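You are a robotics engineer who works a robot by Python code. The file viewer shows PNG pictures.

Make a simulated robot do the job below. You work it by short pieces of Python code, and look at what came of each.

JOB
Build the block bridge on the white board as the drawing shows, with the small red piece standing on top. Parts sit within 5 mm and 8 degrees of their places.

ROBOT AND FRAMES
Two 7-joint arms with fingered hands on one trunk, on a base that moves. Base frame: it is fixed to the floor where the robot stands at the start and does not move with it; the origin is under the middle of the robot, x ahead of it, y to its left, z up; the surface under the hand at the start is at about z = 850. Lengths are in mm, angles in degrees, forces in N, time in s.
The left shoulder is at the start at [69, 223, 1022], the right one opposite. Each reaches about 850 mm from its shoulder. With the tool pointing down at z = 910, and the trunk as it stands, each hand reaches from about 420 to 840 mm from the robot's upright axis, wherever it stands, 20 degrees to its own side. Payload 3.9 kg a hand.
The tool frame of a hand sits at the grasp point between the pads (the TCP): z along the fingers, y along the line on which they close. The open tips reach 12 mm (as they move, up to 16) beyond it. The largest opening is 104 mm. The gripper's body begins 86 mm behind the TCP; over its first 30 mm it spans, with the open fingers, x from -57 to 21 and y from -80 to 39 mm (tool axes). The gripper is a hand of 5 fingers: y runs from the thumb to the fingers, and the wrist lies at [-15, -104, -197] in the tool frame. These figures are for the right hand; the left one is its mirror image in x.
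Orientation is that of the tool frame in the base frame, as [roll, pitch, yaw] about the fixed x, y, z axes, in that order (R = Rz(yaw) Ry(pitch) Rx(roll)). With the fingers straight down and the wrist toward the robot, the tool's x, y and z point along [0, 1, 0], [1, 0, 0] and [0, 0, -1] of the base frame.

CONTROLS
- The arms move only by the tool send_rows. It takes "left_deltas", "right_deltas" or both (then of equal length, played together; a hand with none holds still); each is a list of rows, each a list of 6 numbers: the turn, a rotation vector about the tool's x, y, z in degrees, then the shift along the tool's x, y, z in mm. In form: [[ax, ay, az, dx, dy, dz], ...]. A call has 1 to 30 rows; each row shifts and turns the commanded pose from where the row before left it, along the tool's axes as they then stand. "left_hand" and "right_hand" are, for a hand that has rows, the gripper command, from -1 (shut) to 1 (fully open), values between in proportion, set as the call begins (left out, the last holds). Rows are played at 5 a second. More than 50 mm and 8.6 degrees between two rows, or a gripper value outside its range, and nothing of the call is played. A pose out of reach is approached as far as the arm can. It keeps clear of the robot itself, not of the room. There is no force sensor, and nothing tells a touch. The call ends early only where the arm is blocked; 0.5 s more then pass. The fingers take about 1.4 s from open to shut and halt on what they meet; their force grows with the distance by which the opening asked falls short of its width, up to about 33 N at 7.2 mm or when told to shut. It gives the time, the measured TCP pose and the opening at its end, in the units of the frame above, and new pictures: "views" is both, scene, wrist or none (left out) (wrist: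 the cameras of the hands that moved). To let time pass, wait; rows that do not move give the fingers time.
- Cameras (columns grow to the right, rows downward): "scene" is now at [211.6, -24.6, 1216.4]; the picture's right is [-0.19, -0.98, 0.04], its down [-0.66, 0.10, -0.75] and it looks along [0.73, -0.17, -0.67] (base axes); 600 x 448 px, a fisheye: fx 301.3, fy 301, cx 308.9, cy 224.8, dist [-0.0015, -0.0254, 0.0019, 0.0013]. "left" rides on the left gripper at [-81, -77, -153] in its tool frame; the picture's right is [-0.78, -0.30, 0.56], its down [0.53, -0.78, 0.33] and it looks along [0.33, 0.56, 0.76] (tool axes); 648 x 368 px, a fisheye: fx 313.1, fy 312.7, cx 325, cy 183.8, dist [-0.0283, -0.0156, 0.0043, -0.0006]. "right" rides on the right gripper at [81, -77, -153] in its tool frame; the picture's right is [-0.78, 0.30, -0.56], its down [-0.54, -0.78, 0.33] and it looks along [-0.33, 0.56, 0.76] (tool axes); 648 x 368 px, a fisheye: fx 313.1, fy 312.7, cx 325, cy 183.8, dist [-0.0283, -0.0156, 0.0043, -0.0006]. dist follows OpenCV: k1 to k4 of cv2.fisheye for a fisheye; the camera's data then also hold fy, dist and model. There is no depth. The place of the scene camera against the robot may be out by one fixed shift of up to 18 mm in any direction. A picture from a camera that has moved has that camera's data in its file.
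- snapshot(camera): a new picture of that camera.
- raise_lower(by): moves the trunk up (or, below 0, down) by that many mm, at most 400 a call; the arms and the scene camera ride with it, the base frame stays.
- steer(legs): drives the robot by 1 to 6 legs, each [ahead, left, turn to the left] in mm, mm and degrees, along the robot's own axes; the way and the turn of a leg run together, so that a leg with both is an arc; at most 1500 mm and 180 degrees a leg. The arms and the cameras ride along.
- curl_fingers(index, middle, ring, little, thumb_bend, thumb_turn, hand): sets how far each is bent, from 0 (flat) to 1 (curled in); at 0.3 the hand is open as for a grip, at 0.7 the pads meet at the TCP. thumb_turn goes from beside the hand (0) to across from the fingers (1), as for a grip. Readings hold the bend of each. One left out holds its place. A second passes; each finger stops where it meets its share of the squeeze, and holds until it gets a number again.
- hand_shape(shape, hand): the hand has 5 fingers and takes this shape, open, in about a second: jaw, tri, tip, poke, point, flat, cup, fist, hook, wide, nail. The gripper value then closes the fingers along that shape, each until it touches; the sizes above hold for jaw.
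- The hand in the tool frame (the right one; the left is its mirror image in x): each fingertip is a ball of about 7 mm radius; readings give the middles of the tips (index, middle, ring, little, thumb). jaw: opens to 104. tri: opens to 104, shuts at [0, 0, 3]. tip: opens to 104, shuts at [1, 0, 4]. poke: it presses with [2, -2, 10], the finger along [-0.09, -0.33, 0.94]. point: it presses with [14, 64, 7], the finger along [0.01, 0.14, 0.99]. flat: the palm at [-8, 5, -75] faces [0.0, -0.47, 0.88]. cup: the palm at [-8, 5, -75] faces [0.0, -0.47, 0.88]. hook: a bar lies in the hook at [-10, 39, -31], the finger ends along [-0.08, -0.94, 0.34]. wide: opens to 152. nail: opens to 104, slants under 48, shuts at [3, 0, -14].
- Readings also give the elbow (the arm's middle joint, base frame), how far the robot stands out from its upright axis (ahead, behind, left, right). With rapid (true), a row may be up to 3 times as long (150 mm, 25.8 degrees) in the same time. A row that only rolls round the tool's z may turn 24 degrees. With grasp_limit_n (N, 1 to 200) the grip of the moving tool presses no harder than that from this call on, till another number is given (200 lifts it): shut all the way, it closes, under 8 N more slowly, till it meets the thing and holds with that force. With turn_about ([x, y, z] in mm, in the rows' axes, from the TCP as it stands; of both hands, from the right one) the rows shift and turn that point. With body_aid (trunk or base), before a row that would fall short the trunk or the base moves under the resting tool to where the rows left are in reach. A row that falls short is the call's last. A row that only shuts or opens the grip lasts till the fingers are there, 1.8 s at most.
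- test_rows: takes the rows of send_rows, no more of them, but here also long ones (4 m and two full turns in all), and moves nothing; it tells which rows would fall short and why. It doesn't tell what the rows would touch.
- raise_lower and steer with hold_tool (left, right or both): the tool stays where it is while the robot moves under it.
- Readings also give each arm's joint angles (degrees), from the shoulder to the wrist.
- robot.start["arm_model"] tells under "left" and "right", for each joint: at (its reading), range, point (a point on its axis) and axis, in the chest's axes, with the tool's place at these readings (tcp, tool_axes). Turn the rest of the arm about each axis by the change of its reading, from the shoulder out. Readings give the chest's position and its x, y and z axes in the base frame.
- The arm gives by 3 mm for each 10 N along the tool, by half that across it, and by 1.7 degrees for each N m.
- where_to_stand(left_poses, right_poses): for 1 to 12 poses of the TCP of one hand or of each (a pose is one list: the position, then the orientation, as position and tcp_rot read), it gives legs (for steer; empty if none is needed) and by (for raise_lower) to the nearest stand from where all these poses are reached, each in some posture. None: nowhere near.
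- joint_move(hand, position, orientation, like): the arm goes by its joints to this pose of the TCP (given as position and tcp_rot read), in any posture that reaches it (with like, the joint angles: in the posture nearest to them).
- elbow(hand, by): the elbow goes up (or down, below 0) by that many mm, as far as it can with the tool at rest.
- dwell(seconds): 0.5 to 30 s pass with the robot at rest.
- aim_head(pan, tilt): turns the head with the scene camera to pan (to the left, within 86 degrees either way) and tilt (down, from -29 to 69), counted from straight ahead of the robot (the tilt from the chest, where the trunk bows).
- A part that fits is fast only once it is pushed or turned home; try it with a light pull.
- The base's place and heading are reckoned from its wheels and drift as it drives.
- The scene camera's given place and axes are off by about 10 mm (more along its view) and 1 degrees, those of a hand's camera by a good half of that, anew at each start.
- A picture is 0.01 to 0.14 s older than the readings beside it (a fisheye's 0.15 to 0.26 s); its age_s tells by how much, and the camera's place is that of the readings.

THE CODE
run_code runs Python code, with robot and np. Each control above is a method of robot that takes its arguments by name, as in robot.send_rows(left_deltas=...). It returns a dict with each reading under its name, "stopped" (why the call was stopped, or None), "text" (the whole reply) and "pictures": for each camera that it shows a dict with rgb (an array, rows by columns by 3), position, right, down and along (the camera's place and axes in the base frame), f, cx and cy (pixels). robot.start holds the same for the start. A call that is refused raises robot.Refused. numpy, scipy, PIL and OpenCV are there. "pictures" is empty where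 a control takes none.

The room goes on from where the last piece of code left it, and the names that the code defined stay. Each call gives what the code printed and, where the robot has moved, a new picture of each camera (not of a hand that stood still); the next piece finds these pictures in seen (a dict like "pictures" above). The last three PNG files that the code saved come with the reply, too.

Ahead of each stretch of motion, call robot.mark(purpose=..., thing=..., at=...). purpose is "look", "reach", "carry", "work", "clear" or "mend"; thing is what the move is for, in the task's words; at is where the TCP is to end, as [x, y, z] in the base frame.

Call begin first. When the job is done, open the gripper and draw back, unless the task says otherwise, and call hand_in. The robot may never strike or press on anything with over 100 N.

Request:
begin()

```text
The code runs in /workdir/runs/start0.
time_s: 0.0
left_position: [487.6, 97.6, 1130.0]
left_tcp_rot: [-179.8, 0.0, 89.9]
left_opening: 103.7
left_shape: jaw
left_bend: [0.3, 0.3, 0.3, 0.3, 0.3, 0.97]
left_fingertips: [[-6.7, 58.6, 3.0], [11.1, 59.5, 3.5], [28.5, 59.3, 0.0], [43.1, 56.7, -19.3], [0.2, -58.8, 1.7]]
left_joint angles: [123.8, 26.2, -58.6, 96.2, 77.9, -115.3, 63.5]
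left_elbow: [344.6, 351.5, 1143.9]
right_position: [498.1, -348.3, 1097.1]
right_tcp_rot: [-179.9, -0.1, 89.9]
right_opening: 103.7
right_shape: jaw
right_bend: [0.3, 0.3, 0.3, 0.3, 0.3, 0.97]
right_fingertips: [[5.5, 57.9, 2.9], [-11.3, 58.2, 3.3], [-28.3, 59.0, -0.2], [-43.1, 56.9, -18.6], [0.1, -58.7, 2.0]]
right_joint angles: [104.9, 54.8, -37.2, 97.5, -107.3, 115.0, -150.1]
right_elbow: [265.1, -482.9, 1047.3]
trunk travel left (down, up): [-150.0, 241.0]
robot x, y, heading: [2.4, -0.8, 0.0]
stands out: [575.0, 432.0, 427.0, 564.0]
chest position: [31.8, -1.8, 1029.7]
chest axes: [[0.9781, 0.0002, -0.208], [0.0, 1.0, 0.0011], [0.208, -0.001, 0.9781]]
head pan, tilt: [-11.3, 30.0]
at 0 s; pictures: scene, right, left
```

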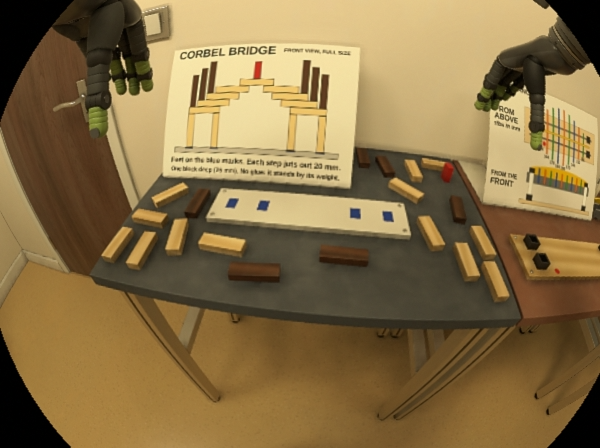

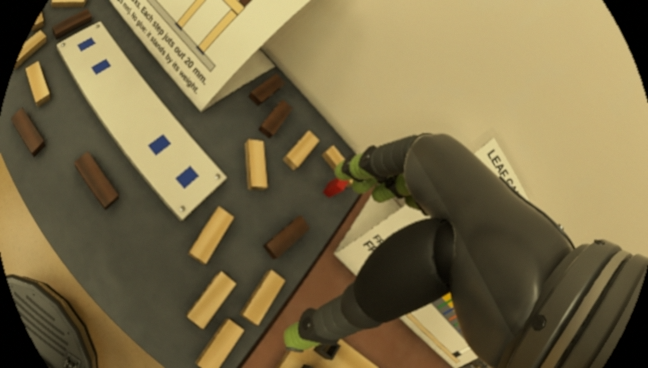

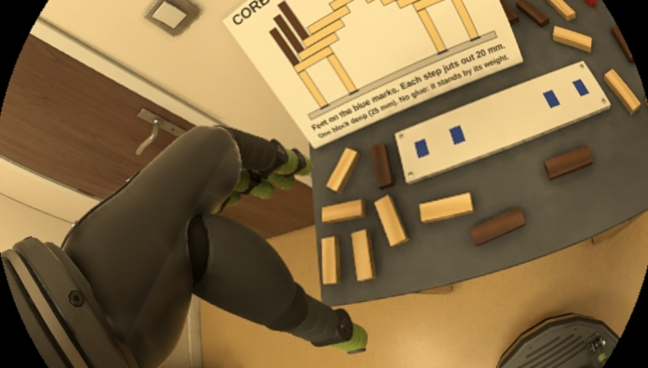

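```python
import numpy as np, cv2, json
from PIL import Image
S=robot.start
print(S.keys())
for k,v in S['pictures'].items():
    print(k,{a:(b if a!='rgb' else b.shape) for a,b in v.items()})
print(json.dumps(S['arm_model'],default=lambda o:o.tolist()))
im=S['pictures']['scene']['rgb']
Image.fromarray(im[30:200,150:380]).resize((230*6,170*6),Image.LANCZOS).save('a.png')
Image.fromarray(im[130:330,80:530]).resize((450*3,200*3),Image.LANCZOS).save('b.png')
```

```text
dict_keys(['stopped', 'text', 'time_s', 'left_position', 'left_tcp_rot', 'left_opening', 'left_shape', 'left_bend', 'left_fingertips', 'left_joint angles', 'left_elbow', 'right_position', 'right_tcp_rot', 'right_opening', 'right_shape', 'right_bend', 'right_fingertips', 'right_joint angles', 'right_elbow', 'trunk travel left (down, up)', 'robot x, y, heading', 'stands out', 'chest position', 'chest axes', 'head pan, tilt', 'pictures', 'arm_model'])
scene {'position': array([ 211.6,  -24.6, 1216.4]), 'right': array([-0.1911, -0.9808,  0.0396]), 'down': array([-0.6594,  0.0984, -0.7453]), 'along': array([ 0.7271, -0.1685, -0.6655]), 'f': 301.3, 'cx': 308.9, 'cy': 224.8, 'fy': 301.0, 'dist': array([-0.0015, -0.0254,  0.0019,  0.0013]), 'model': 'fisheye', 'age_s': 0.18, 'rgb': (448, 600, 3)}
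right {'position': array([ 423.9, -267.9, 1250.2]), 'right': array([ 0.2959, -0.7765,  0.5563]), 'down': array([-0.7773, -0.5342, -0.3323]), 'along': array([ 0.5553, -0.3341, -0.7616]), 'f': 313.1, 'cx': 325.0, 'cy': 183.8, 'fy': 312.7, 'dist': array([-0.0283, -0.0156,  0.0043, -0.0006]), 'model': 'fisheye', 'age_s': 0.206, 'rgb': (368, 648, 3)}
left {'position': array([ 410.9,   18. , 1283.4]), 'right': array([-0.2971, -0.7759, -0.5565]), 'down': array([-0.7768,  0.5353, -0.3315]), 'along': array([ 0.5552,  0.3338, -0.7618]), 'f': 313.1, 'cx': 325.0, 'cy': 183.8, 'fy': 312.7, 'dist': array([-0.0283, -0.0156,  0.0043, -0.0006]), 'model': 'fisheye', 'age_s': 0.238, 'rgb': (368, 648, 3)}
{"left": {"at": [123.82, 26.19, -58.63, 96.16, 77.94, -115.3, 63.53], "range": [[-66.0, 170.0], [-23.0, 147.0], [-147.0, 147.0], [2.0, 144.0], [-164.0, 164.0], [-115.0, 115.0], [-172.0, 172.0]], "point": [[37.6, 154.6, 0.1], [37.7, 224.1, 0.0], [110.8, 267.5, 49.2], [282.0, 353.5, 176.9], [291.2, 282.4, 244.9], [279.2, 116.2, 365.3], [320.7, 116.1, 329.3]], "axis": [[-0.0002, -1.0, 0.001], [-0.5584, 0.001, 0.8296], [-0.7445, -0.4416, -0.5006], [0.6672, -0.4679, -0.5795], [0.0583, 0.8085, -0.5857], [-0.5867, -0.4469, -0.6753], [-0.7551, 0.0009, 0.6556]], "slides": [false, false, false, false, false, false, false], "tcp": [422.5, 100.9, 194.2], "tool_axes": [[-0.0002, 1.0, -0.0015], [0.978, 0.0005, 0.2086], [0.2086, -0.0015, -0.978]]}, "right": {"at": [104.86, 54.84, -37.17, 97.5, -107.29, 114.99, -150.13], "range": [[-66.0, 170.0], [-23.0, 147.0], [-147.0, 147.0], [2.0, 144.0], [-164.0, 164.0], [-115.0, 115.0], [-172.0, 172.0]], "point": [[37.6, -152.4, 0.4], [37.6, -222.0, 0.5], [92.2, -302.3, 15.2], [225.1, -482.8, 67.5], [255.9, -454.3, 157.0], [296.2, -361.3, 335.9], [337.7, -361.3, 299.8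]], "axis": [[-0.0002, -1.0, 0.001], [0.2587, -0.0011, -0.966], [0.5561, -0.8175, 0.1498], [-0.7857, -0.4583, 0.4156], [0.1962, 0.4525, 0.8699], [-0.3267, 0.8667, -0.3771], [0.755, -0.0007, -0.6557]], "slides": [false, false, false, false, false, false, false], "tcp": [439.5, -346.5, 164.7], "tool_axes": [[-0.0002, 1.0, -0.0012], [0.978, 0.0004, 0.2084], [0.2084, -0.0012, -0.978]]}}
at 0 s; pictures: a.png, b.png
```

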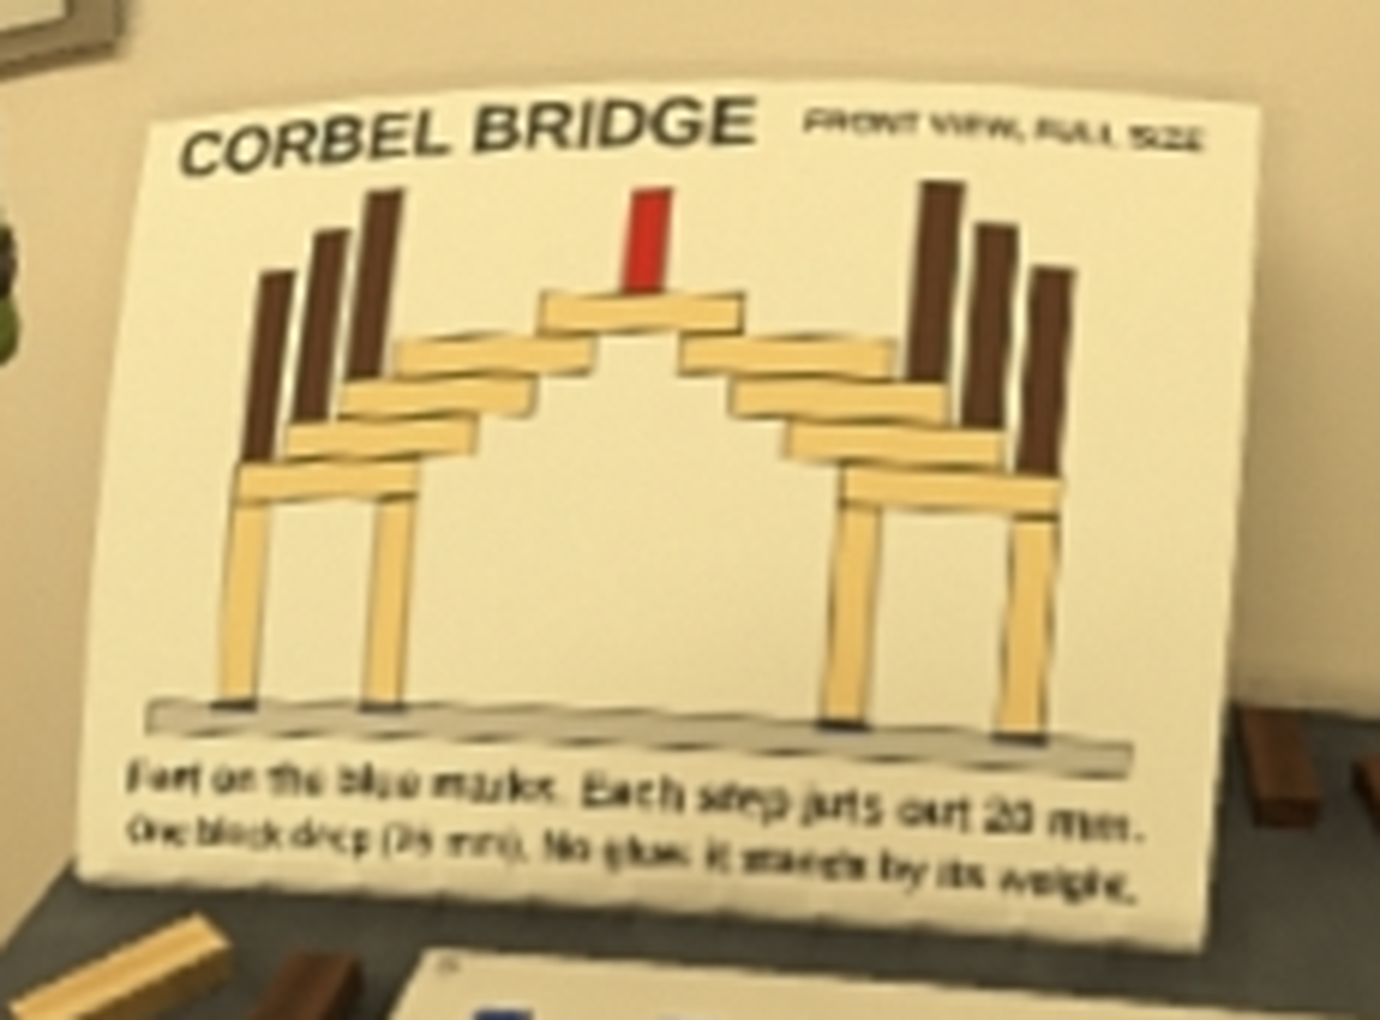

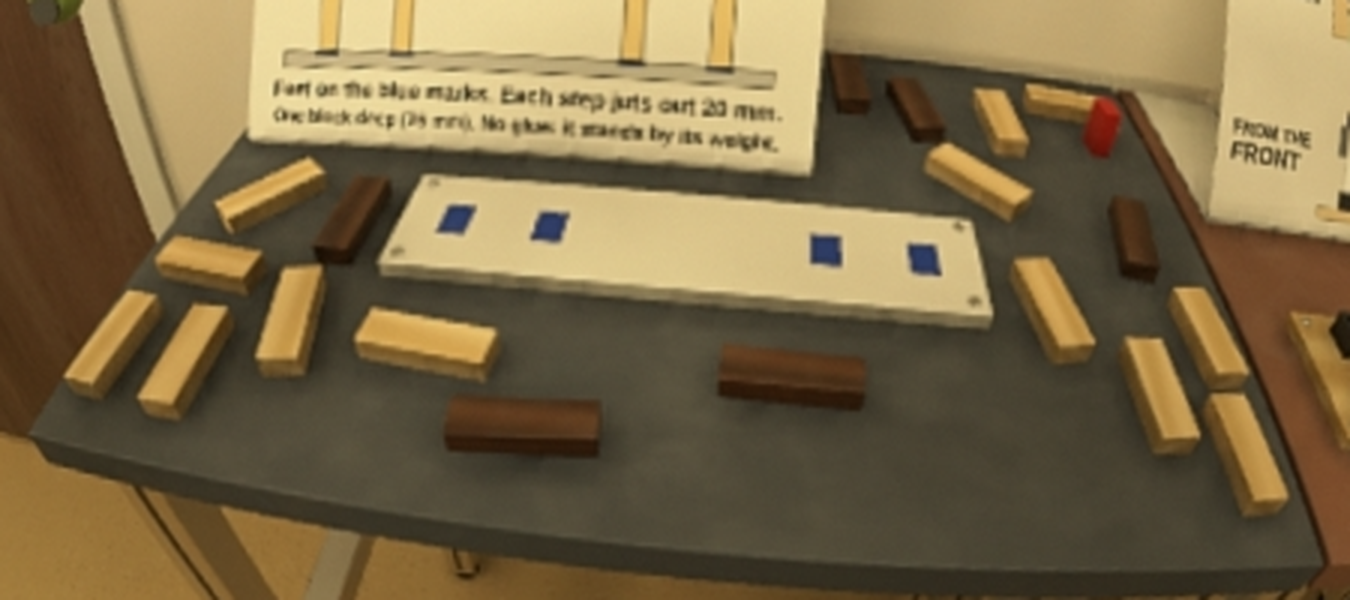

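```python
from scipy.spatial.transform import Rotation as Rot
from scipy.optimize import least_squares
import pickle, os
def camR(c):
    R=np.array([c['right'],c['down'],c['along']],float).T
    U,_,Vt=np.linalg.svd(R); return U@Vt
def proj(c,P):
    P=np.asarray(P,float); q=(P-np.asarray(c['position']))@camR(c)
    r=np.hypot(q[...,0],q[...,1]); th=np.arctan2(r,q[...,2]); k=c['dist']
    td=th*(1+k[0]*th**2+k[1]*th**4+k[2]*th**6+k[3]*th**8)
    s=td/np.maximum(r,1e-9)
    return np.stack([c['cx']+c['f']*q[...,0]*s,c['cy']+c['fy']*q[...,1]*s],-1)
def ray(c,uv):
    uv=np.asarray(uv,float); x=(uv[...,0]-c['cx'])/c['f']; y=(uv[...,1]-c['cy'])/c['fy']
    td=np.hypot(x,y); th=td.copy(); k=c['dist']
    for _ in range(20):
        f=th*(1+k[0]*th**2+k[1]*th**4+k[2]*th**6+k[3]*th**8)-td
        d=1+3*k[0]*th**2+5*k[1]*th**4+7*k[2]*th**6+9*k[3]*th**8
        th=th-f/d
    s=np.sin(th)/np.maximum(td,1e-9)
    return np.stack([x*s,y*s,np.cos(th)],-1)@camR(c).T
def onz(c,uv,z):
    d=ray(c,uv); p=np.asarray(c['position']); t=(z-p[2])/d[...,2]
    return p+d*t[...,None]
def tri(obs):
    A=np.zeros((3,3));b=np.zeros(3)
    for c,uv in obs:
        d=ray(c,uv);M=np.eye(3)-np.outer(d,d);A+=M;b+=M@np.asarray(c['position'])
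    P=np.linalg.solve(A,b)
    return P,[np.round(proj(c,P)-uv,1) for c,uv in obs]
def top(c,z,x0=380,x1=900,y0=-520,y1=300,s=1.8):
    xs=np.arange(x1,x0,-1/s); ys=np.arange(y1,y0,-1/s)
    X,Y=np.meshgrid(xs,ys,indexing='ij'); P=np.stack([X,Y,np.full_like(X,z)],-1)
    uv=proj(c,P).astype(np.float32)
    o=cv2.remap(c['rgb'],uv[...,0],uv[...,1],cv2.INTER_CUBIC)
    for x in range(int(np.ceil(x0/50))*50,int(x1),50):
        v=int((x1-x)*s); cv2.line(o,(0,v),(12,v),(0,255,255),1); cv2.putText(o,str(x),(14,v+4),0,0.4,(0,255,255),1)
    for y in range(int(np.ceil(y0/50))*50,int(y1),50):
        u=int((y1-y)*s); cv2.line(o,(u,0),(u,12),(0,255,255),1); cv2.putText(o,str(y),(u-14,24),0,0.4,(0,255,255),1)
    return o
def save(a,n): Image.fromarray(a).save(n)
P0=S['pictures']
def blues(c):
    im=c['rgb'].astype(float)
    w=im[...,2]-0.5*(im[...,0]+im[...,1])
    m=(w>12).astype(np.uint8)
    n,l,st,ce=cv2.connectedComponentsWithStats(m)
    return [(ce[i].round(2),st[i,4]) for i in range(1,n) if st[i,4]>15]
for k in P0: print(k,blues(P0[k]))
for k in P0: save(top(P0[k],865),k+'_top.png')
```

```text
scene [(array([231.71, 202.59]), np.int32(56)), (array([262.89, 205.09]), np.int32(66)), (array([354.87, 212.97]), np.int32(70)), (array([387.39, 215.87]), np.int32(67))]
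right [(array([86.  , 43.79]), np.int32(70)), (array([100.58,  66.29]), np.int32(102)), (array([158.97, 144.28]), np.int32(178)), (array([186.73, 176.85]), np.int32(200))]
left [(array([580.29,  87.38]), np.int32(103)), (array([550.97,  98.51]), np.int32(122)), (array([456.87, 134.56]), np.int32(140)), (array([421.24, 147.99]), np.int32(132))]
at 0 s; pictures: scene_top.png, right_top.png, left_top.png
```

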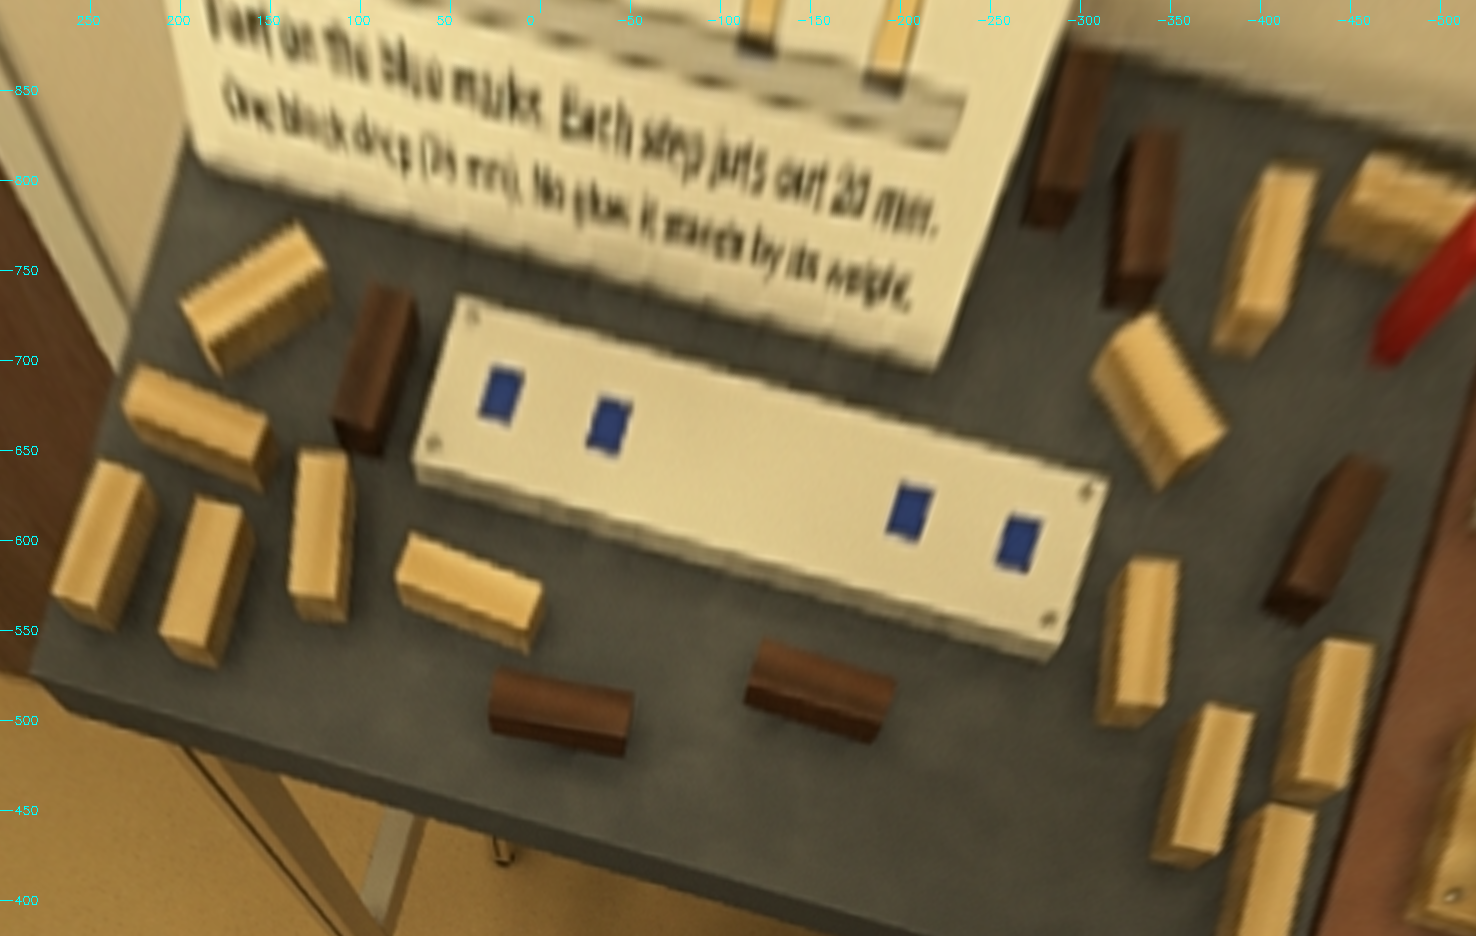

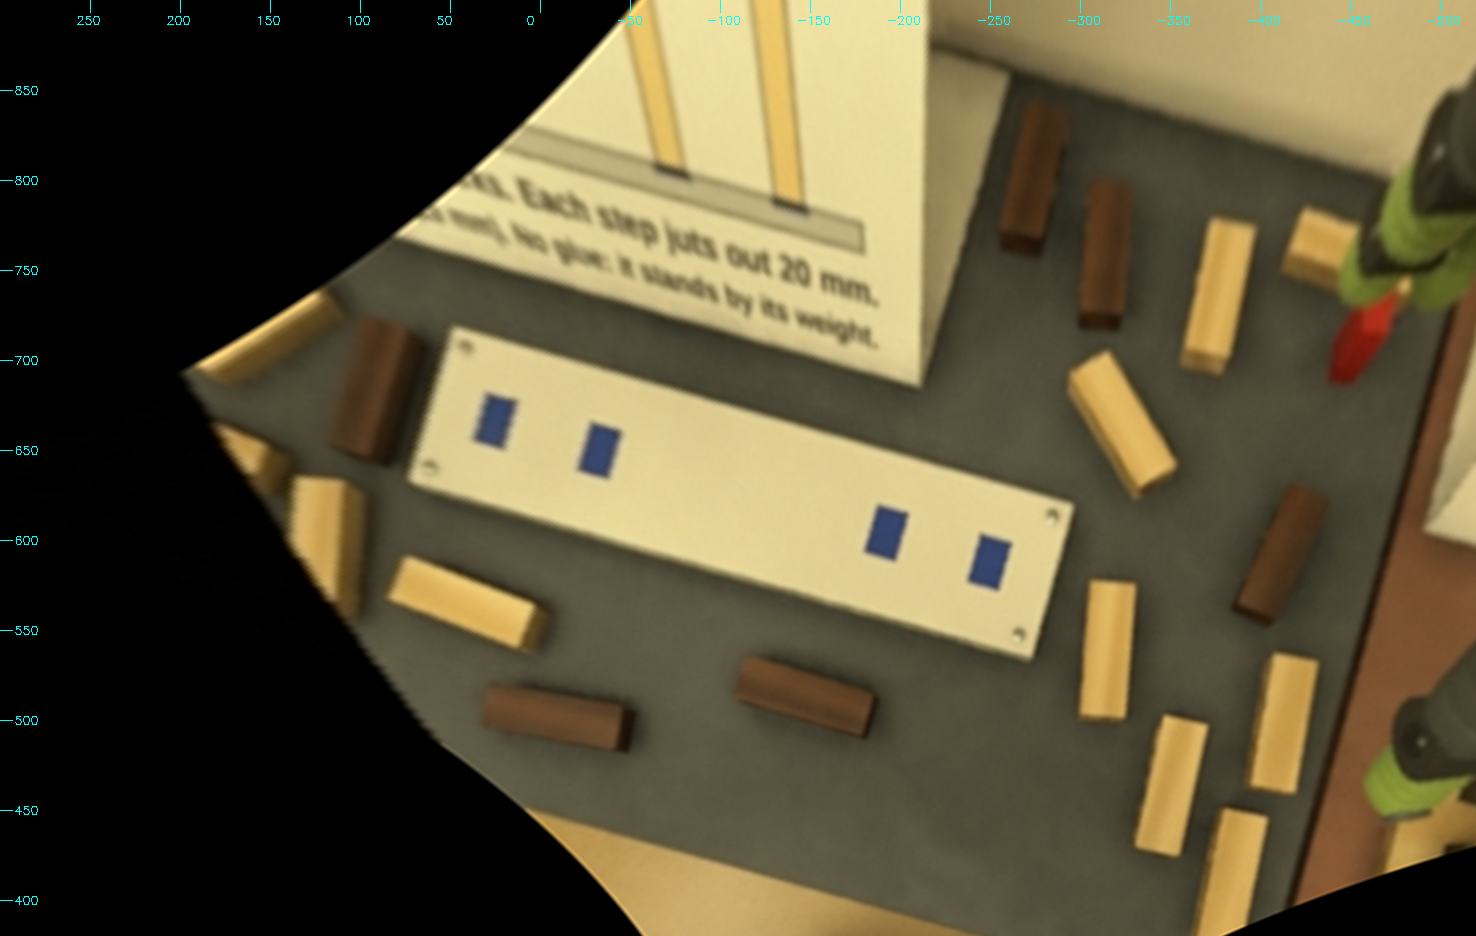

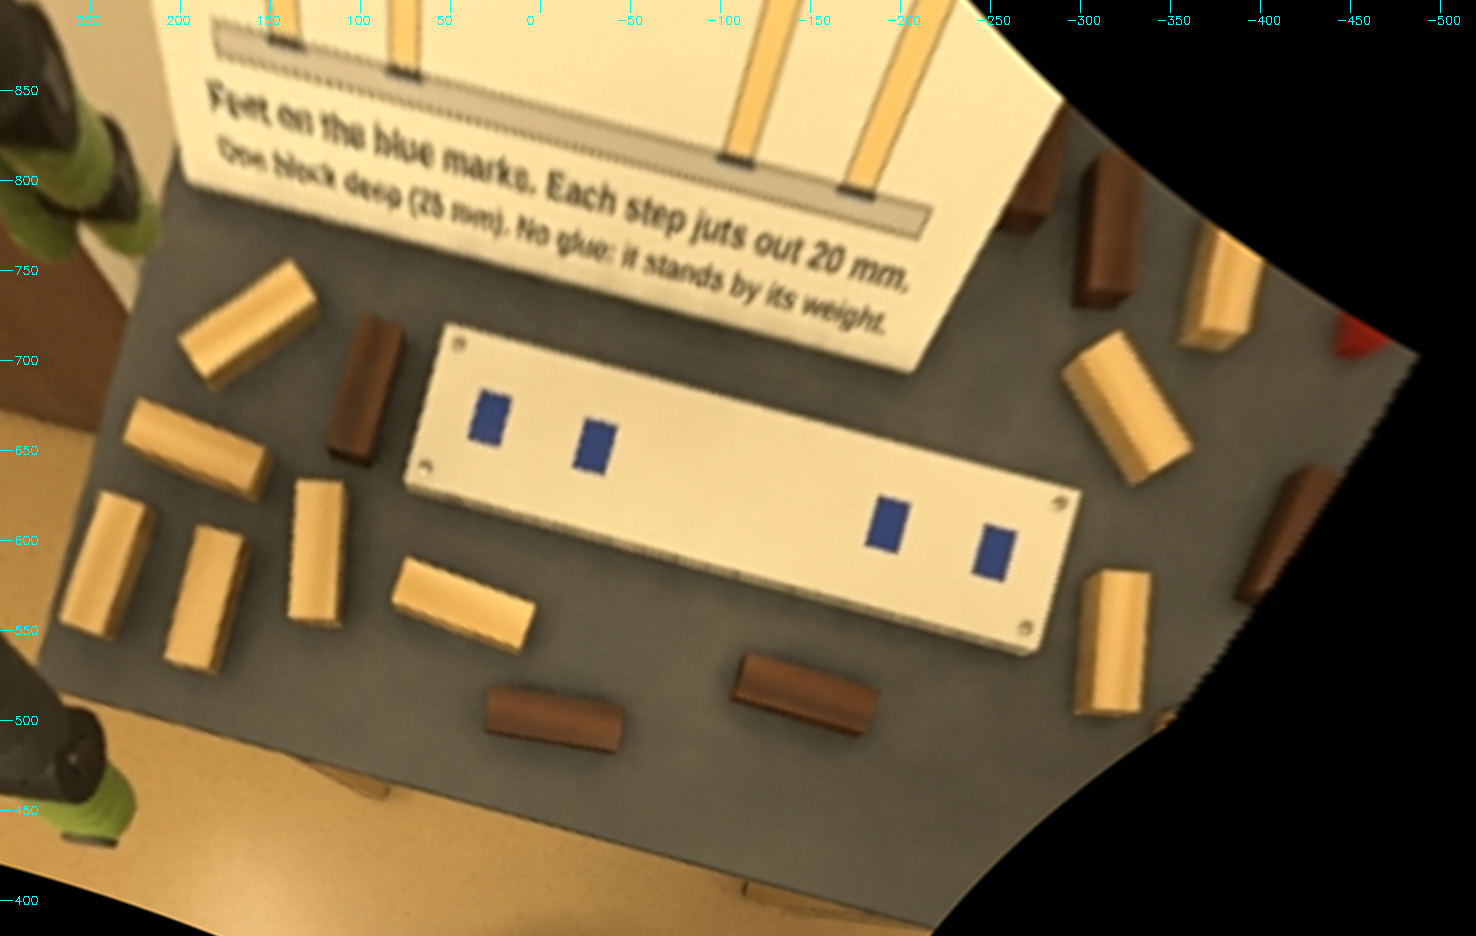

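```python
B={'scene':[b[0] for b in blues(P0['scene'])],'right':[b[0] for b in blues(P0['right'])],'left':[b[0] for b in blues(P0['left'])][::-1]}
for i in range(4):
    print(tri([(P0[k],B[k][i]) for k in ['left','right']]), tri([(P0[k],B[k][i]) for k in B])[0])
# poster plane from scene cam: homography from pinhole-undistorted
c=P0['scene']
cor=np.array([[150,125],[1262,105],[1203,950],[75,880]])/6+[150,30]-0.5+1/12
d=ray(c,cor)
# find rectangle by perspective
def res(t):
    P=np.asarray(c['position'])+d*np.r_[t[0:3],600][:,None]
    return np.r_[P[0]-P[1]+P[2]-P[3],0.001*np.dot(P[1]-P[0],P[3]-P[0])]
t=least_squares(res,[600,600,600]).x
Pc=np.asarray(c['position'])+d*np.r_[t,600][:,None]
k=(850-c['position'][2])/(Pc[2:,2].mean()-c['position'][2]); Pc=c['position']+(Pc-c['position'])*k
print(Pc,np.linalg.norm(Pc[1]-Pc[0]),np.linalg.norm(Pc[3]-Pc[0]))
e1=(Pc[1]-Pc[0]);W=np.linalg.norm(e1);e1/=W;e2=Pc[3]-Pc[0];H=np.linalg.norm(e2);e2/=H
s=3.5
U,V=np.meshgrid(np.arange(0,W,1/s),np.arange(0,H,1/s))
PP=Pc[0]+U[...,None]*e1+V[...,None]*e2
for k in ['scene','left']:
    uv=proj(P0[k],PP).astype(np.float32); save(cv2.remap(P0[k]['rgb'],uv[...,0],uv[...,1],cv2.INTER_CUBIC),k+'_p.png')
```

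```text
(array([669.62891341,  28.18157834, 860.95003466]), [array([0.2, 0.3]), array([ 0.2, -0.3])]) [664.73051022  23.12723325 872.24934638]
(array([652.73258661, -30.6310359 , 861.58943542]), [array([0.3, 0.5]), array([ 0.4, -0.5])]) [648.41754973 -34.45424036 872.211912  ]
(array([ 605.97710617, -192.12329406,  865.52498977]), [array([0.7, 1.1]), array([ 0.8, -1.3])]) [ 602.3924856  -193.92194555  874.12384821]
(array([ 589.01538409, -249.61228492,  867.50923321]), [array([0.8, 1.2]), array([ 0.9, -1.5])]) [ 585.53056929 -250.8641947   875.42201564]
[[ 997.27692825  157.77295794 1125.32115574]
 [ 869.50908775 -271.36842903 1129.87866669]
 [ 713.44306551 -227.48370053  852.28806833]
 [ 841.18559343  201.62850173  847.71193167]] 447.7808861196088 321.48824988889965
at 0 s; pictures: scene_p.png, left_p.png
```

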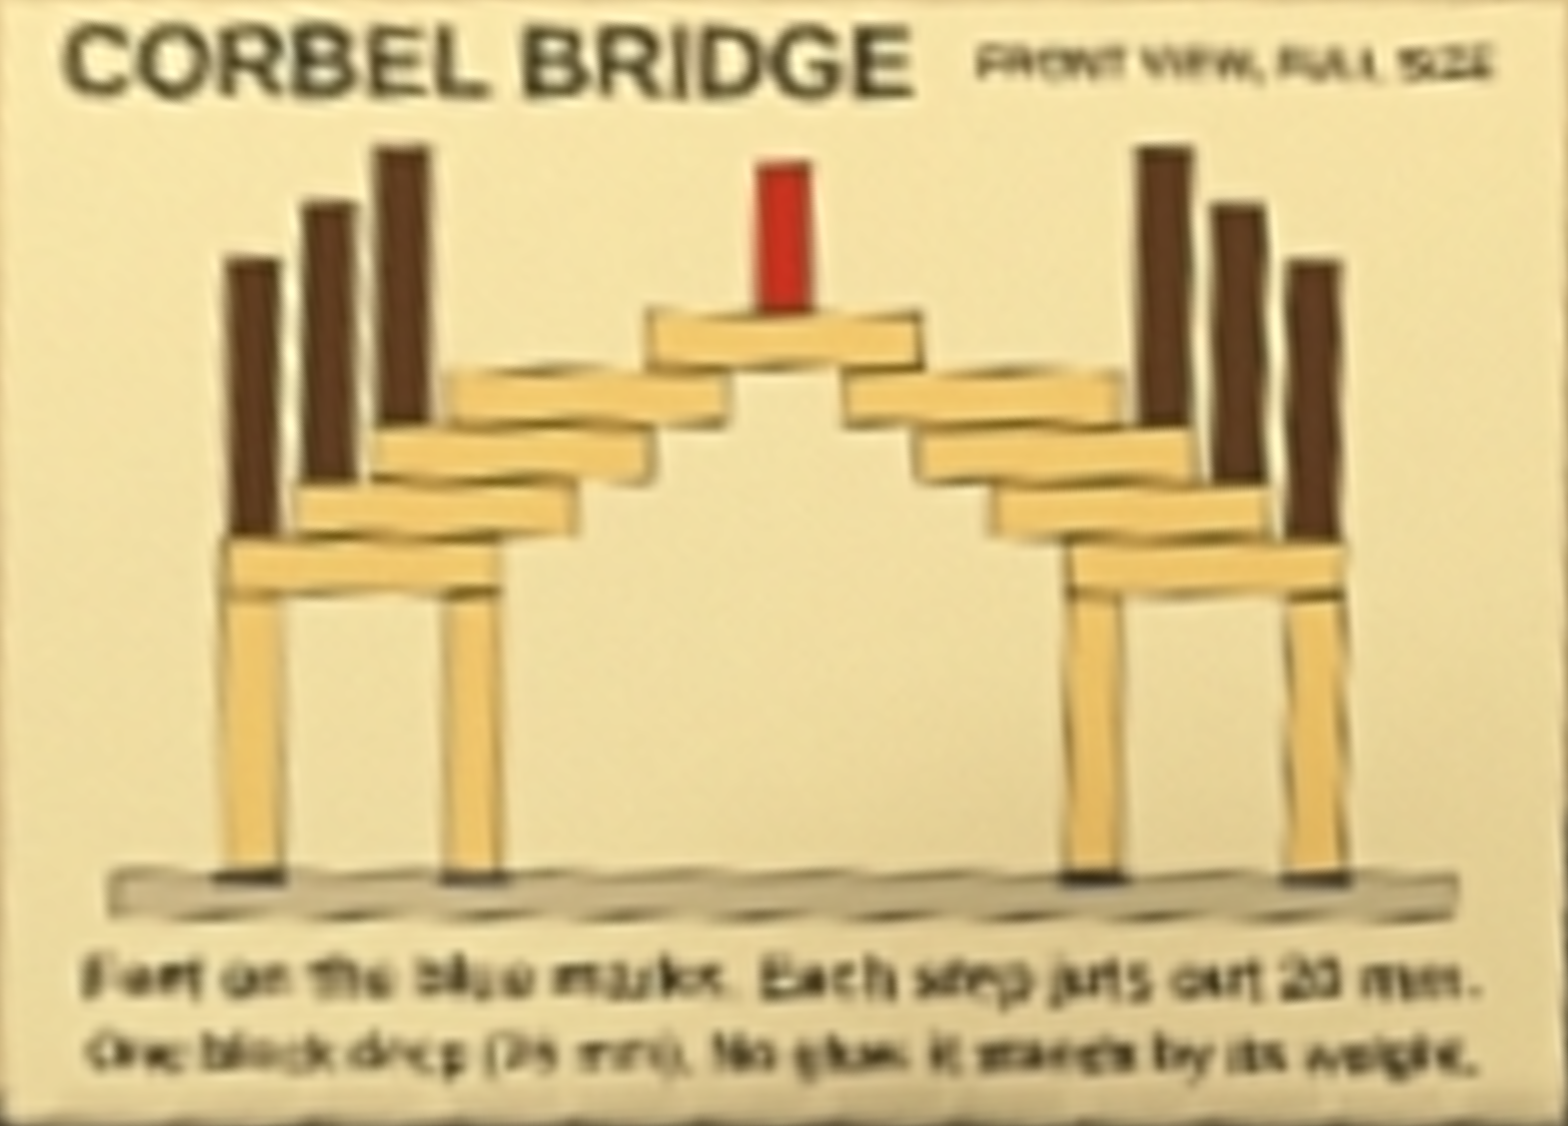

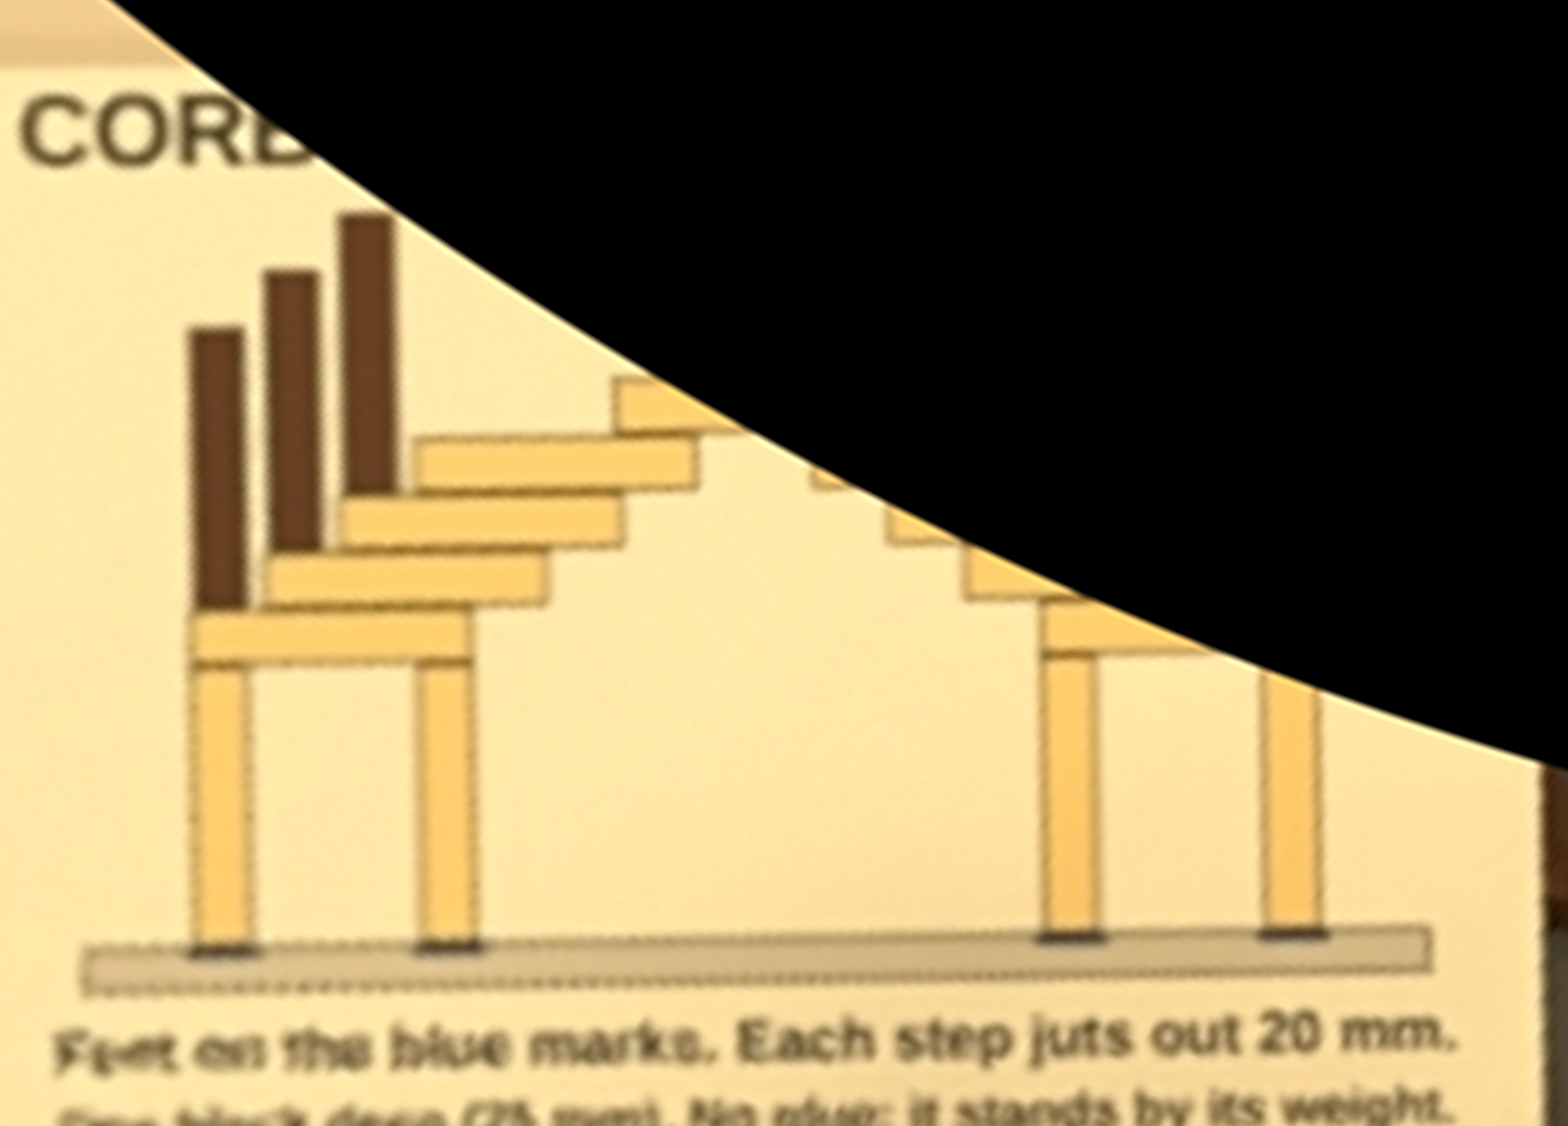

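```python
def crop(c,u0,v0,u1,v1,s=6,gam=1.0):
    im=c['rgb'][v0:v1,u0:u1]
    if gam!=1: im=(255*(im/255.)**gam).astype(np.uint8)
    return np.array(Image.fromarray(im).resize(((u1-u0)*s,(v1-v0)*s),Image.BICUBIC))
save(crop(P0['right'],170,20,380,230,6,0.7),'a.png')
save(crop(P0['scene'],330,110,500,240,8,0.7),'b.png')
a=robot.snapshot(camera='right'); b=robot.snapshot(camera='right')
print(a['text'])
print(np.abs(a['pictures']['right']['rgb'].astype(int)-b['pictures']['right']['rgb']).mean(),np.abs(a['pictures']['right']['rgb'].astype(int)-P0['right']['rgb']).mean())
print(a['pictures']['right']['position'],b['pictures']['right']['position'])
print(os.cpu_count())
```

```text
taken
2.0487397119341564 0.8926434737877975
[ 423.9 -267.9 1250.2] [ 423.9 -267.9 1250.2]
2
at 0 s; pictures: a.png, b.png
```

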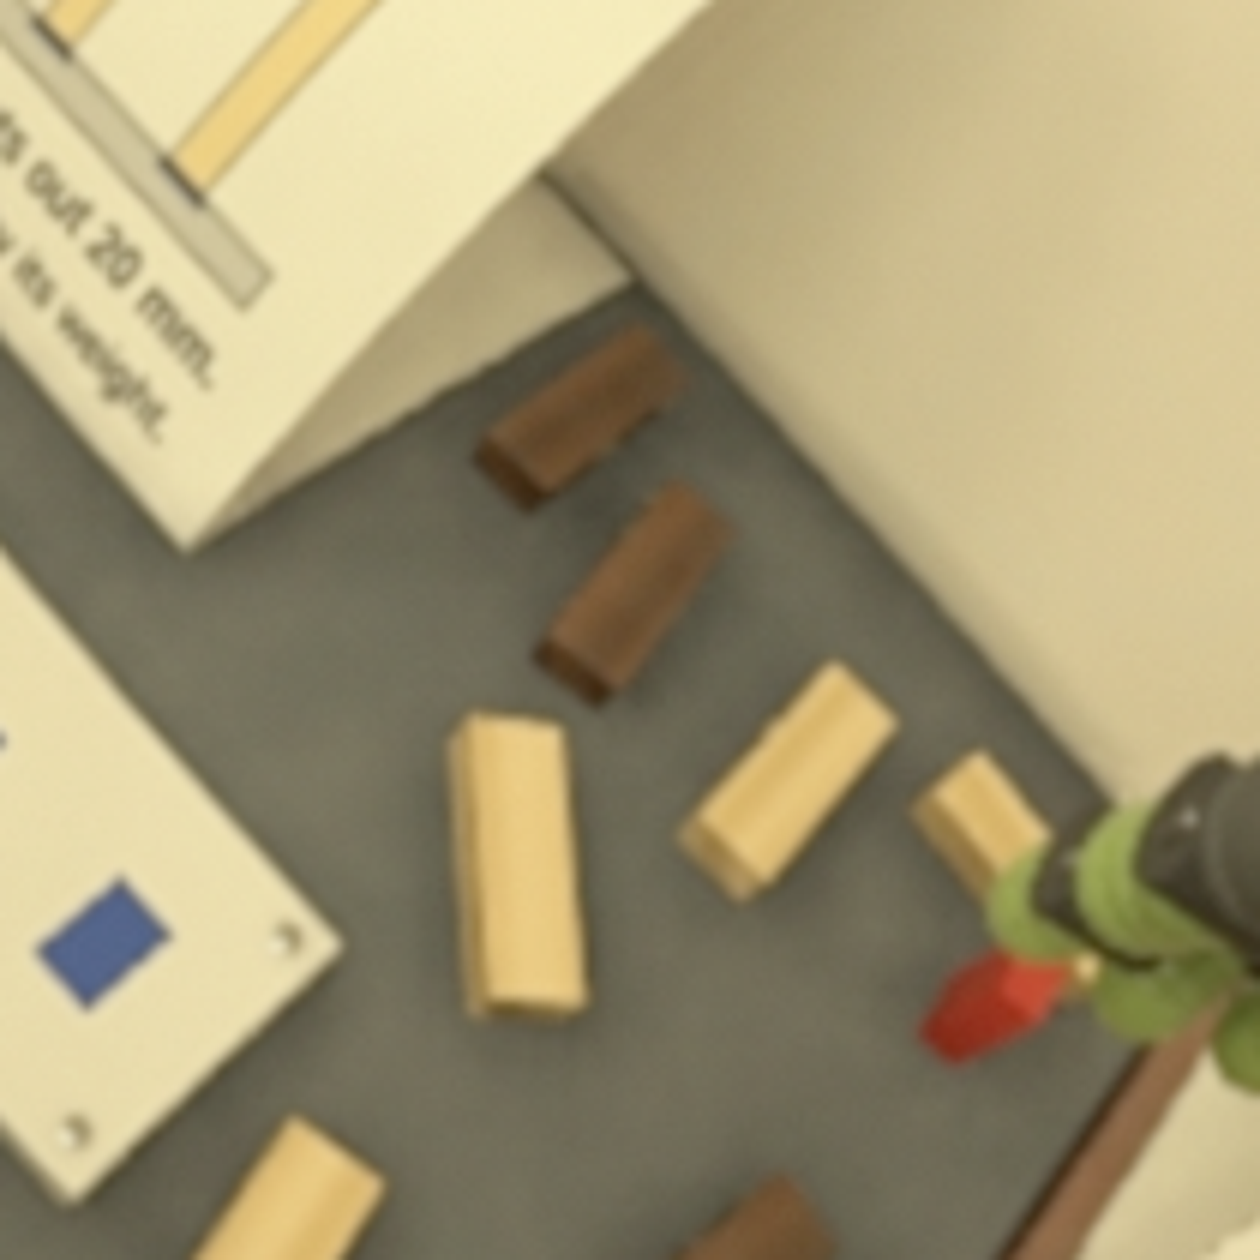

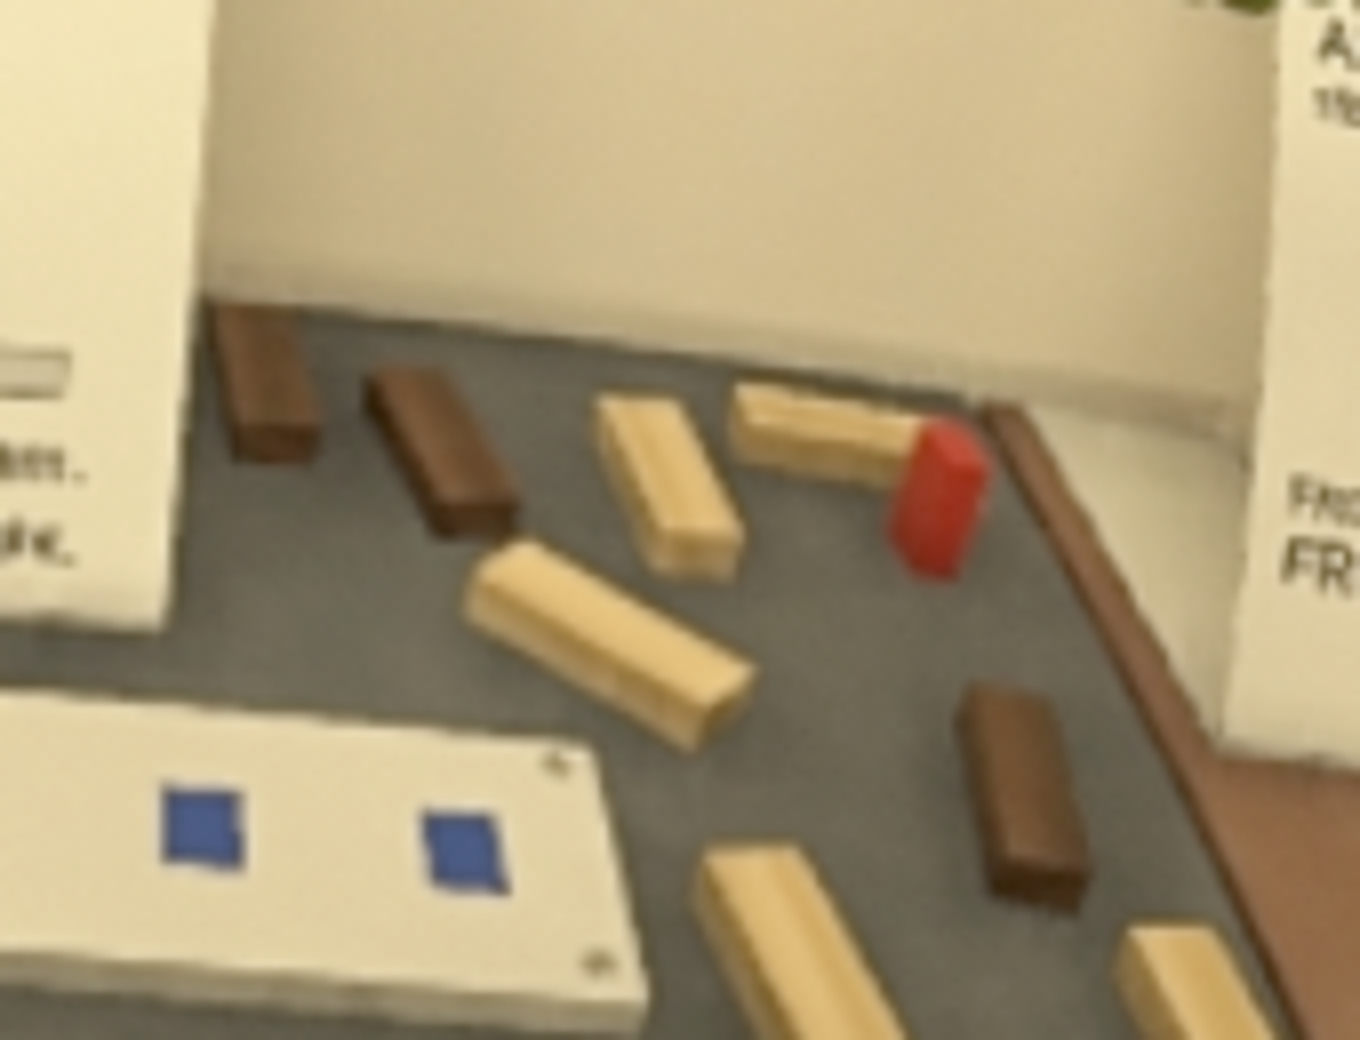

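```python
lib=r'''
import numpy as np, cv2
from scipy.spatial.transform import Rotation as Rot
from scipy.optimize import least_squares
from scipy.ndimage import map_coordinates
def Rz(a): return Rot.from_euler('z',a,degrees=True).as_matrix()
def Rx(a): return Rot.from_euler('x',a,degrees=True).as_matrix()
def Ry(a): return Rot.from_euler('y',a,degrees=True).as_matrix()
def RV(v): return Rot.from_rotvec(np.radians(v)).as_matrix()
def rv(R): return np.degrees(Rot.from_matrix(R).as_rotvec())
def T4(R,p):
    T=np.eye(4);T[:3,:3]=R;T[:3,3]=p;return T
def inv(T): return T4(T[:3,:3].T,-T[:3,:3].T@T[:3,3])
def D6(x): return T4(RV(x[:3]),x[3:6])
def ap(T,P): return np.asarray(P,float)@T[:3,:3].T+T[:3,3]
def camT(c): return T4(camR(c),c['position'])
def withT(c,T,fs=1.0):
    d=dict(c); d['position']=T[:3,3].copy(); d['right'],d['down'],d['along']=T[:3,:3].T.copy(); d['f']=c['f']*fs; d['fy']=c['fy']*fs; return d
def projq(c,q,fs=1.0):
    r=np.hypot(q[...,0],q[...,1]); th=np.arctan2(r,q[...,2]); k=c['dist']; t2=th*th
    s=fs*th*(1+t2*(k[0]+t2*(k[1]+t2*(k[2]+t2*k[3]))))/np.maximum(r,1e-9)
    return np.stack([c['cx']+c['f']*q[...,0]*s,c['cy']+c['fy']*q[...,1]*s],-1)
def box_edges(T,dim,cp,minang=0.06):
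    h=np.asarray(dim)/2; q=ap(inv(T),cp); out=[]
    for ax in range(3):
        i,j=[a for a in range(3) if a!=ax]
        for si in(-1,1):
            for sj in(-1,1):
                vi=si*q[i]-h[i]; vj=sj*q[j]-h[j]
                if vi<=0 and vj<=0: continue
                a=np.zeros(3);a[i]=si*h[i];a[j]=sj*h[j];b=a.copy();a[ax]=-h[ax];b[ax]=h[ax]
                out.append((a,b,(vi>0)!=(vj>0)))
    return out
def hit(T,dim,cp,P,grow=0.0):
    Ti=inv(T);o=ap(Ti,cp);d=ap(Ti,P)-o;h=np.asarray(dim)/2+grow
    d=np.where(np.abs(d)<1e-9,1e-9,d)
    t1=(-h-o)/d;t2=(h-o)/d
    tn=np.minimum(t1,t2).max(-1);tf=np.maximum(t1,t2).min(-1)
    return (tn<tf)&(tn<0.995)&(tf>0)
def find_edges(c,T,dim,rng=4,others=(),inner=False,step=3.0,ming=5.0,mask=None,edges=None):
    im=c['rgb'].astype(np.float32); H,W=im.shape[:2]; cp=np.asarray(c['position']); res=[]
    ss=np.arange(-rng-1,rng+1.01,0.25); ctr=proj(c,T[:3,3])
    for a,b,sil in (edges if edges is not None else box_edges(T,dim,cp)):
        if not sil and not inner: continue
        ua,ub=proj(c,ap(T,a)),proj(c,ap(T,b)); L=np.linalg.norm(ua-ub)
        if L<5 or L>900: continue
        m=2.2/L; n=max(1,int((L-4.4)/step)+1)
        t=np.linspace(m,1-m,n) if n>1 else np.array([.5])
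        Pl=a+(b-a)*t[:,None]; Pw=ap(T,Pl); u=proj(c,Pw); tg=proj(c,ap(T,Pl+(b-a)*1e-3))-u
        tg/=np.linalg.norm(tg,axis=1)[:,None]; nn=np.stack([-tg[:,1],tg[:,0]],1)
        nn*=np.sign(((u-proj(c,ap(T,Pl-(a+b)*0.05)))*nn).sum(1)+1e-12)[:,None]
        ok=(u[:,0]>rng+2)&(u[:,0]<W-rng-3)&(u[:,1]>rng+2)&(u[:,1]<H-rng-3)&(np.hypot(u[:,0]-c['cx'],u[:,1]-c['cy'])<(305 if W==600 else 315))
        for To,do in others: ok&=~hit(To,do,cp,Pw,1.5)
        if mask is not None:
            ui=np.clip(np.round(u).astype(int),0,[W-1,H-1]); ok&=~mask[ui[:,1],ui[:,0]]
        if not ok.any(): continue
        Pl,u,tg,nn=Pl[ok],u[ok],tg[ok],nn[ok]
        pr=0
        for w in(-1,0,1):
            g=(u[:,None]+nn[:,None]*ss[None,:,None]+w*tg[:,None]).astype(np.float32)
            pr=pr+cv2.remap(im,g[...,0],g[...,1],cv2.INTER_CUBIC)/3
        gr=np.linalg.norm(pr[:,8:]-pr[:,:-8],axis=-1)/2; s2=ss[4:-4]
        for k in range(len(u)):
            g=gr[k]; pk=np.where((g[1:-1]>=g[:-2])&(g[1:-1]>g[2:])&(g[1:-1]>ming))[0]+1
            if not len(pk): continue
            j=pk[np.argmax(g[pk]*np.exp(-0.5*(s2[pk]/(rng*0.8))**2))]
            lo,hi=max(0,j-3),min(len(g),j+4); co=np.polyfit(s2[lo:hi]-s2[j],g[lo:hi],2)
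            off=s2[j]+(np.clip(-co[1]/(2*co[0]),-.5,.5) if co[0]<0 else 0)
            res.append(np.r_[Pl[k],u[k]+nn[k]*off,nn[k],g[j],sil])
    return np.array(res).reshape(-1,9)
def eres(c,Tc,T,E,fs=1.0):
    return ((projq(c,ap(inv(Tc)@T,E[:,:3]),fs)-E[:,3:5])*E[:,5:7]).sum(1)
def overlay(c,boxes,reg=None,s=3,pts=None,gam=0.8,col=(0,255,255)):
    H,W=c['rgb'].shape[:2]
    u0,v0,u1,v1=reg if reg is not None else (0,0,W,H)
    u0,v0,u1,v1=int(max(0,u0)),int(max(0,v0)),int(min(W,u1)),int(min(H,v1))
    o=cv2.resize((255*(c['rgb'][v0:v1,u0:u1]/255.)**gam).astype(np.uint8),None,fx=s,fy=s,interpolation=cv2.INTER_CUBIC)
    f=lambda u:np.round(((u-[u0,v0]+0.5)*s-0.5)*16).astype(np.int32)
    for T,dim in boxes:
        for a,b,sil in box_edges(T,dim,np.asarray(c['position'])):
            P=ap(T,a+(b-a)*np.linspace(0,1,12)[:,None])
            if ((P-c['position'])@c['along']).min()<10: continue
            cv2.polylines(o,[f(proj(c,P))],False,col,1,cv2.LINE_AA,4)
    if pts is not None:
        for u in pts: cv2.circle(o,tuple(int(x) for x in f(np.asarray(u))),24,(255,0,255),-1,cv2.LINE_AA,4)
    return o
'''
exec(lib)
np.set_printoptions(precision=2,suppress=True,linewidth=170)
BD=(75,25,15)
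# rough block poses from top views (pixel in top view -> mm)
def tp(u,v): return np.array([900-v/1.8,300-u/1.8])
init={'l1':((205,365),(305,280),'left'),'l2':((130,418),(262,472),'left'),'l3':((122,497),(88,628),'left'),'l4':((222,532),(192,665),'left'),'l5':((320,482),(316,620),'left'),'l6':((400,580),(528,626),'left'),
'd1':((382,318),(352,455),'left'),'d2':((488,706),(622,722),'left'),'d3':((742,674),(872,712),'left'),
'd4':((1308,490),(1255,612),'right'),'d5':((1112,182),(1100,316),'right'),'d6':((1048,103),(1022,238),'right'),
'r1':((1112,582),(1103,716),'right'),'r2':((1186,720),(1158,850),'right'),'r3':((1296,657),(1274,790),'right'),'r4':((1246,812),(1220,945),'right'),'r5':((1092,362),(1158,476),'right'),'r6':((1234,222),(1206,352),'right'),'r7':((1298,228),(1425,272),'right')}
TW=T4(Rz(-16.0),[629,-111,862])
BL={}
for k,(a,b,cn) in init.items():
    a,b=tp(*a),tp(*b); d=b-a
    BL[k]=inv(TW)@T4(Rz(np.degrees(np.arctan2(d[1],d[0]))),np.r_[(a+b)/2,857.5])
MARK=[142.5,82.5,-82.5,-142.5]
for k in ['left','right','scene']:
    bx=[(TW@T,BD) for T in BL.values()]+[(TW@T4(np.eye(3),[0,0,-6]),(90,360,12))]+[(TW@T4(np.eye(3),[0,m,0]),(28,18,0.01)) for m in MARK]
    save(overlay(P0[k],bx,{'left':(300,0,648,300),'right':(0,0,380,368),'scene':(90,130,520,320)}[k],4 if k!='scene' else 3),k+'_o.png')
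```

```text
at 0 s; pictures: left_o.png, right_o.png, scene_o.png
```

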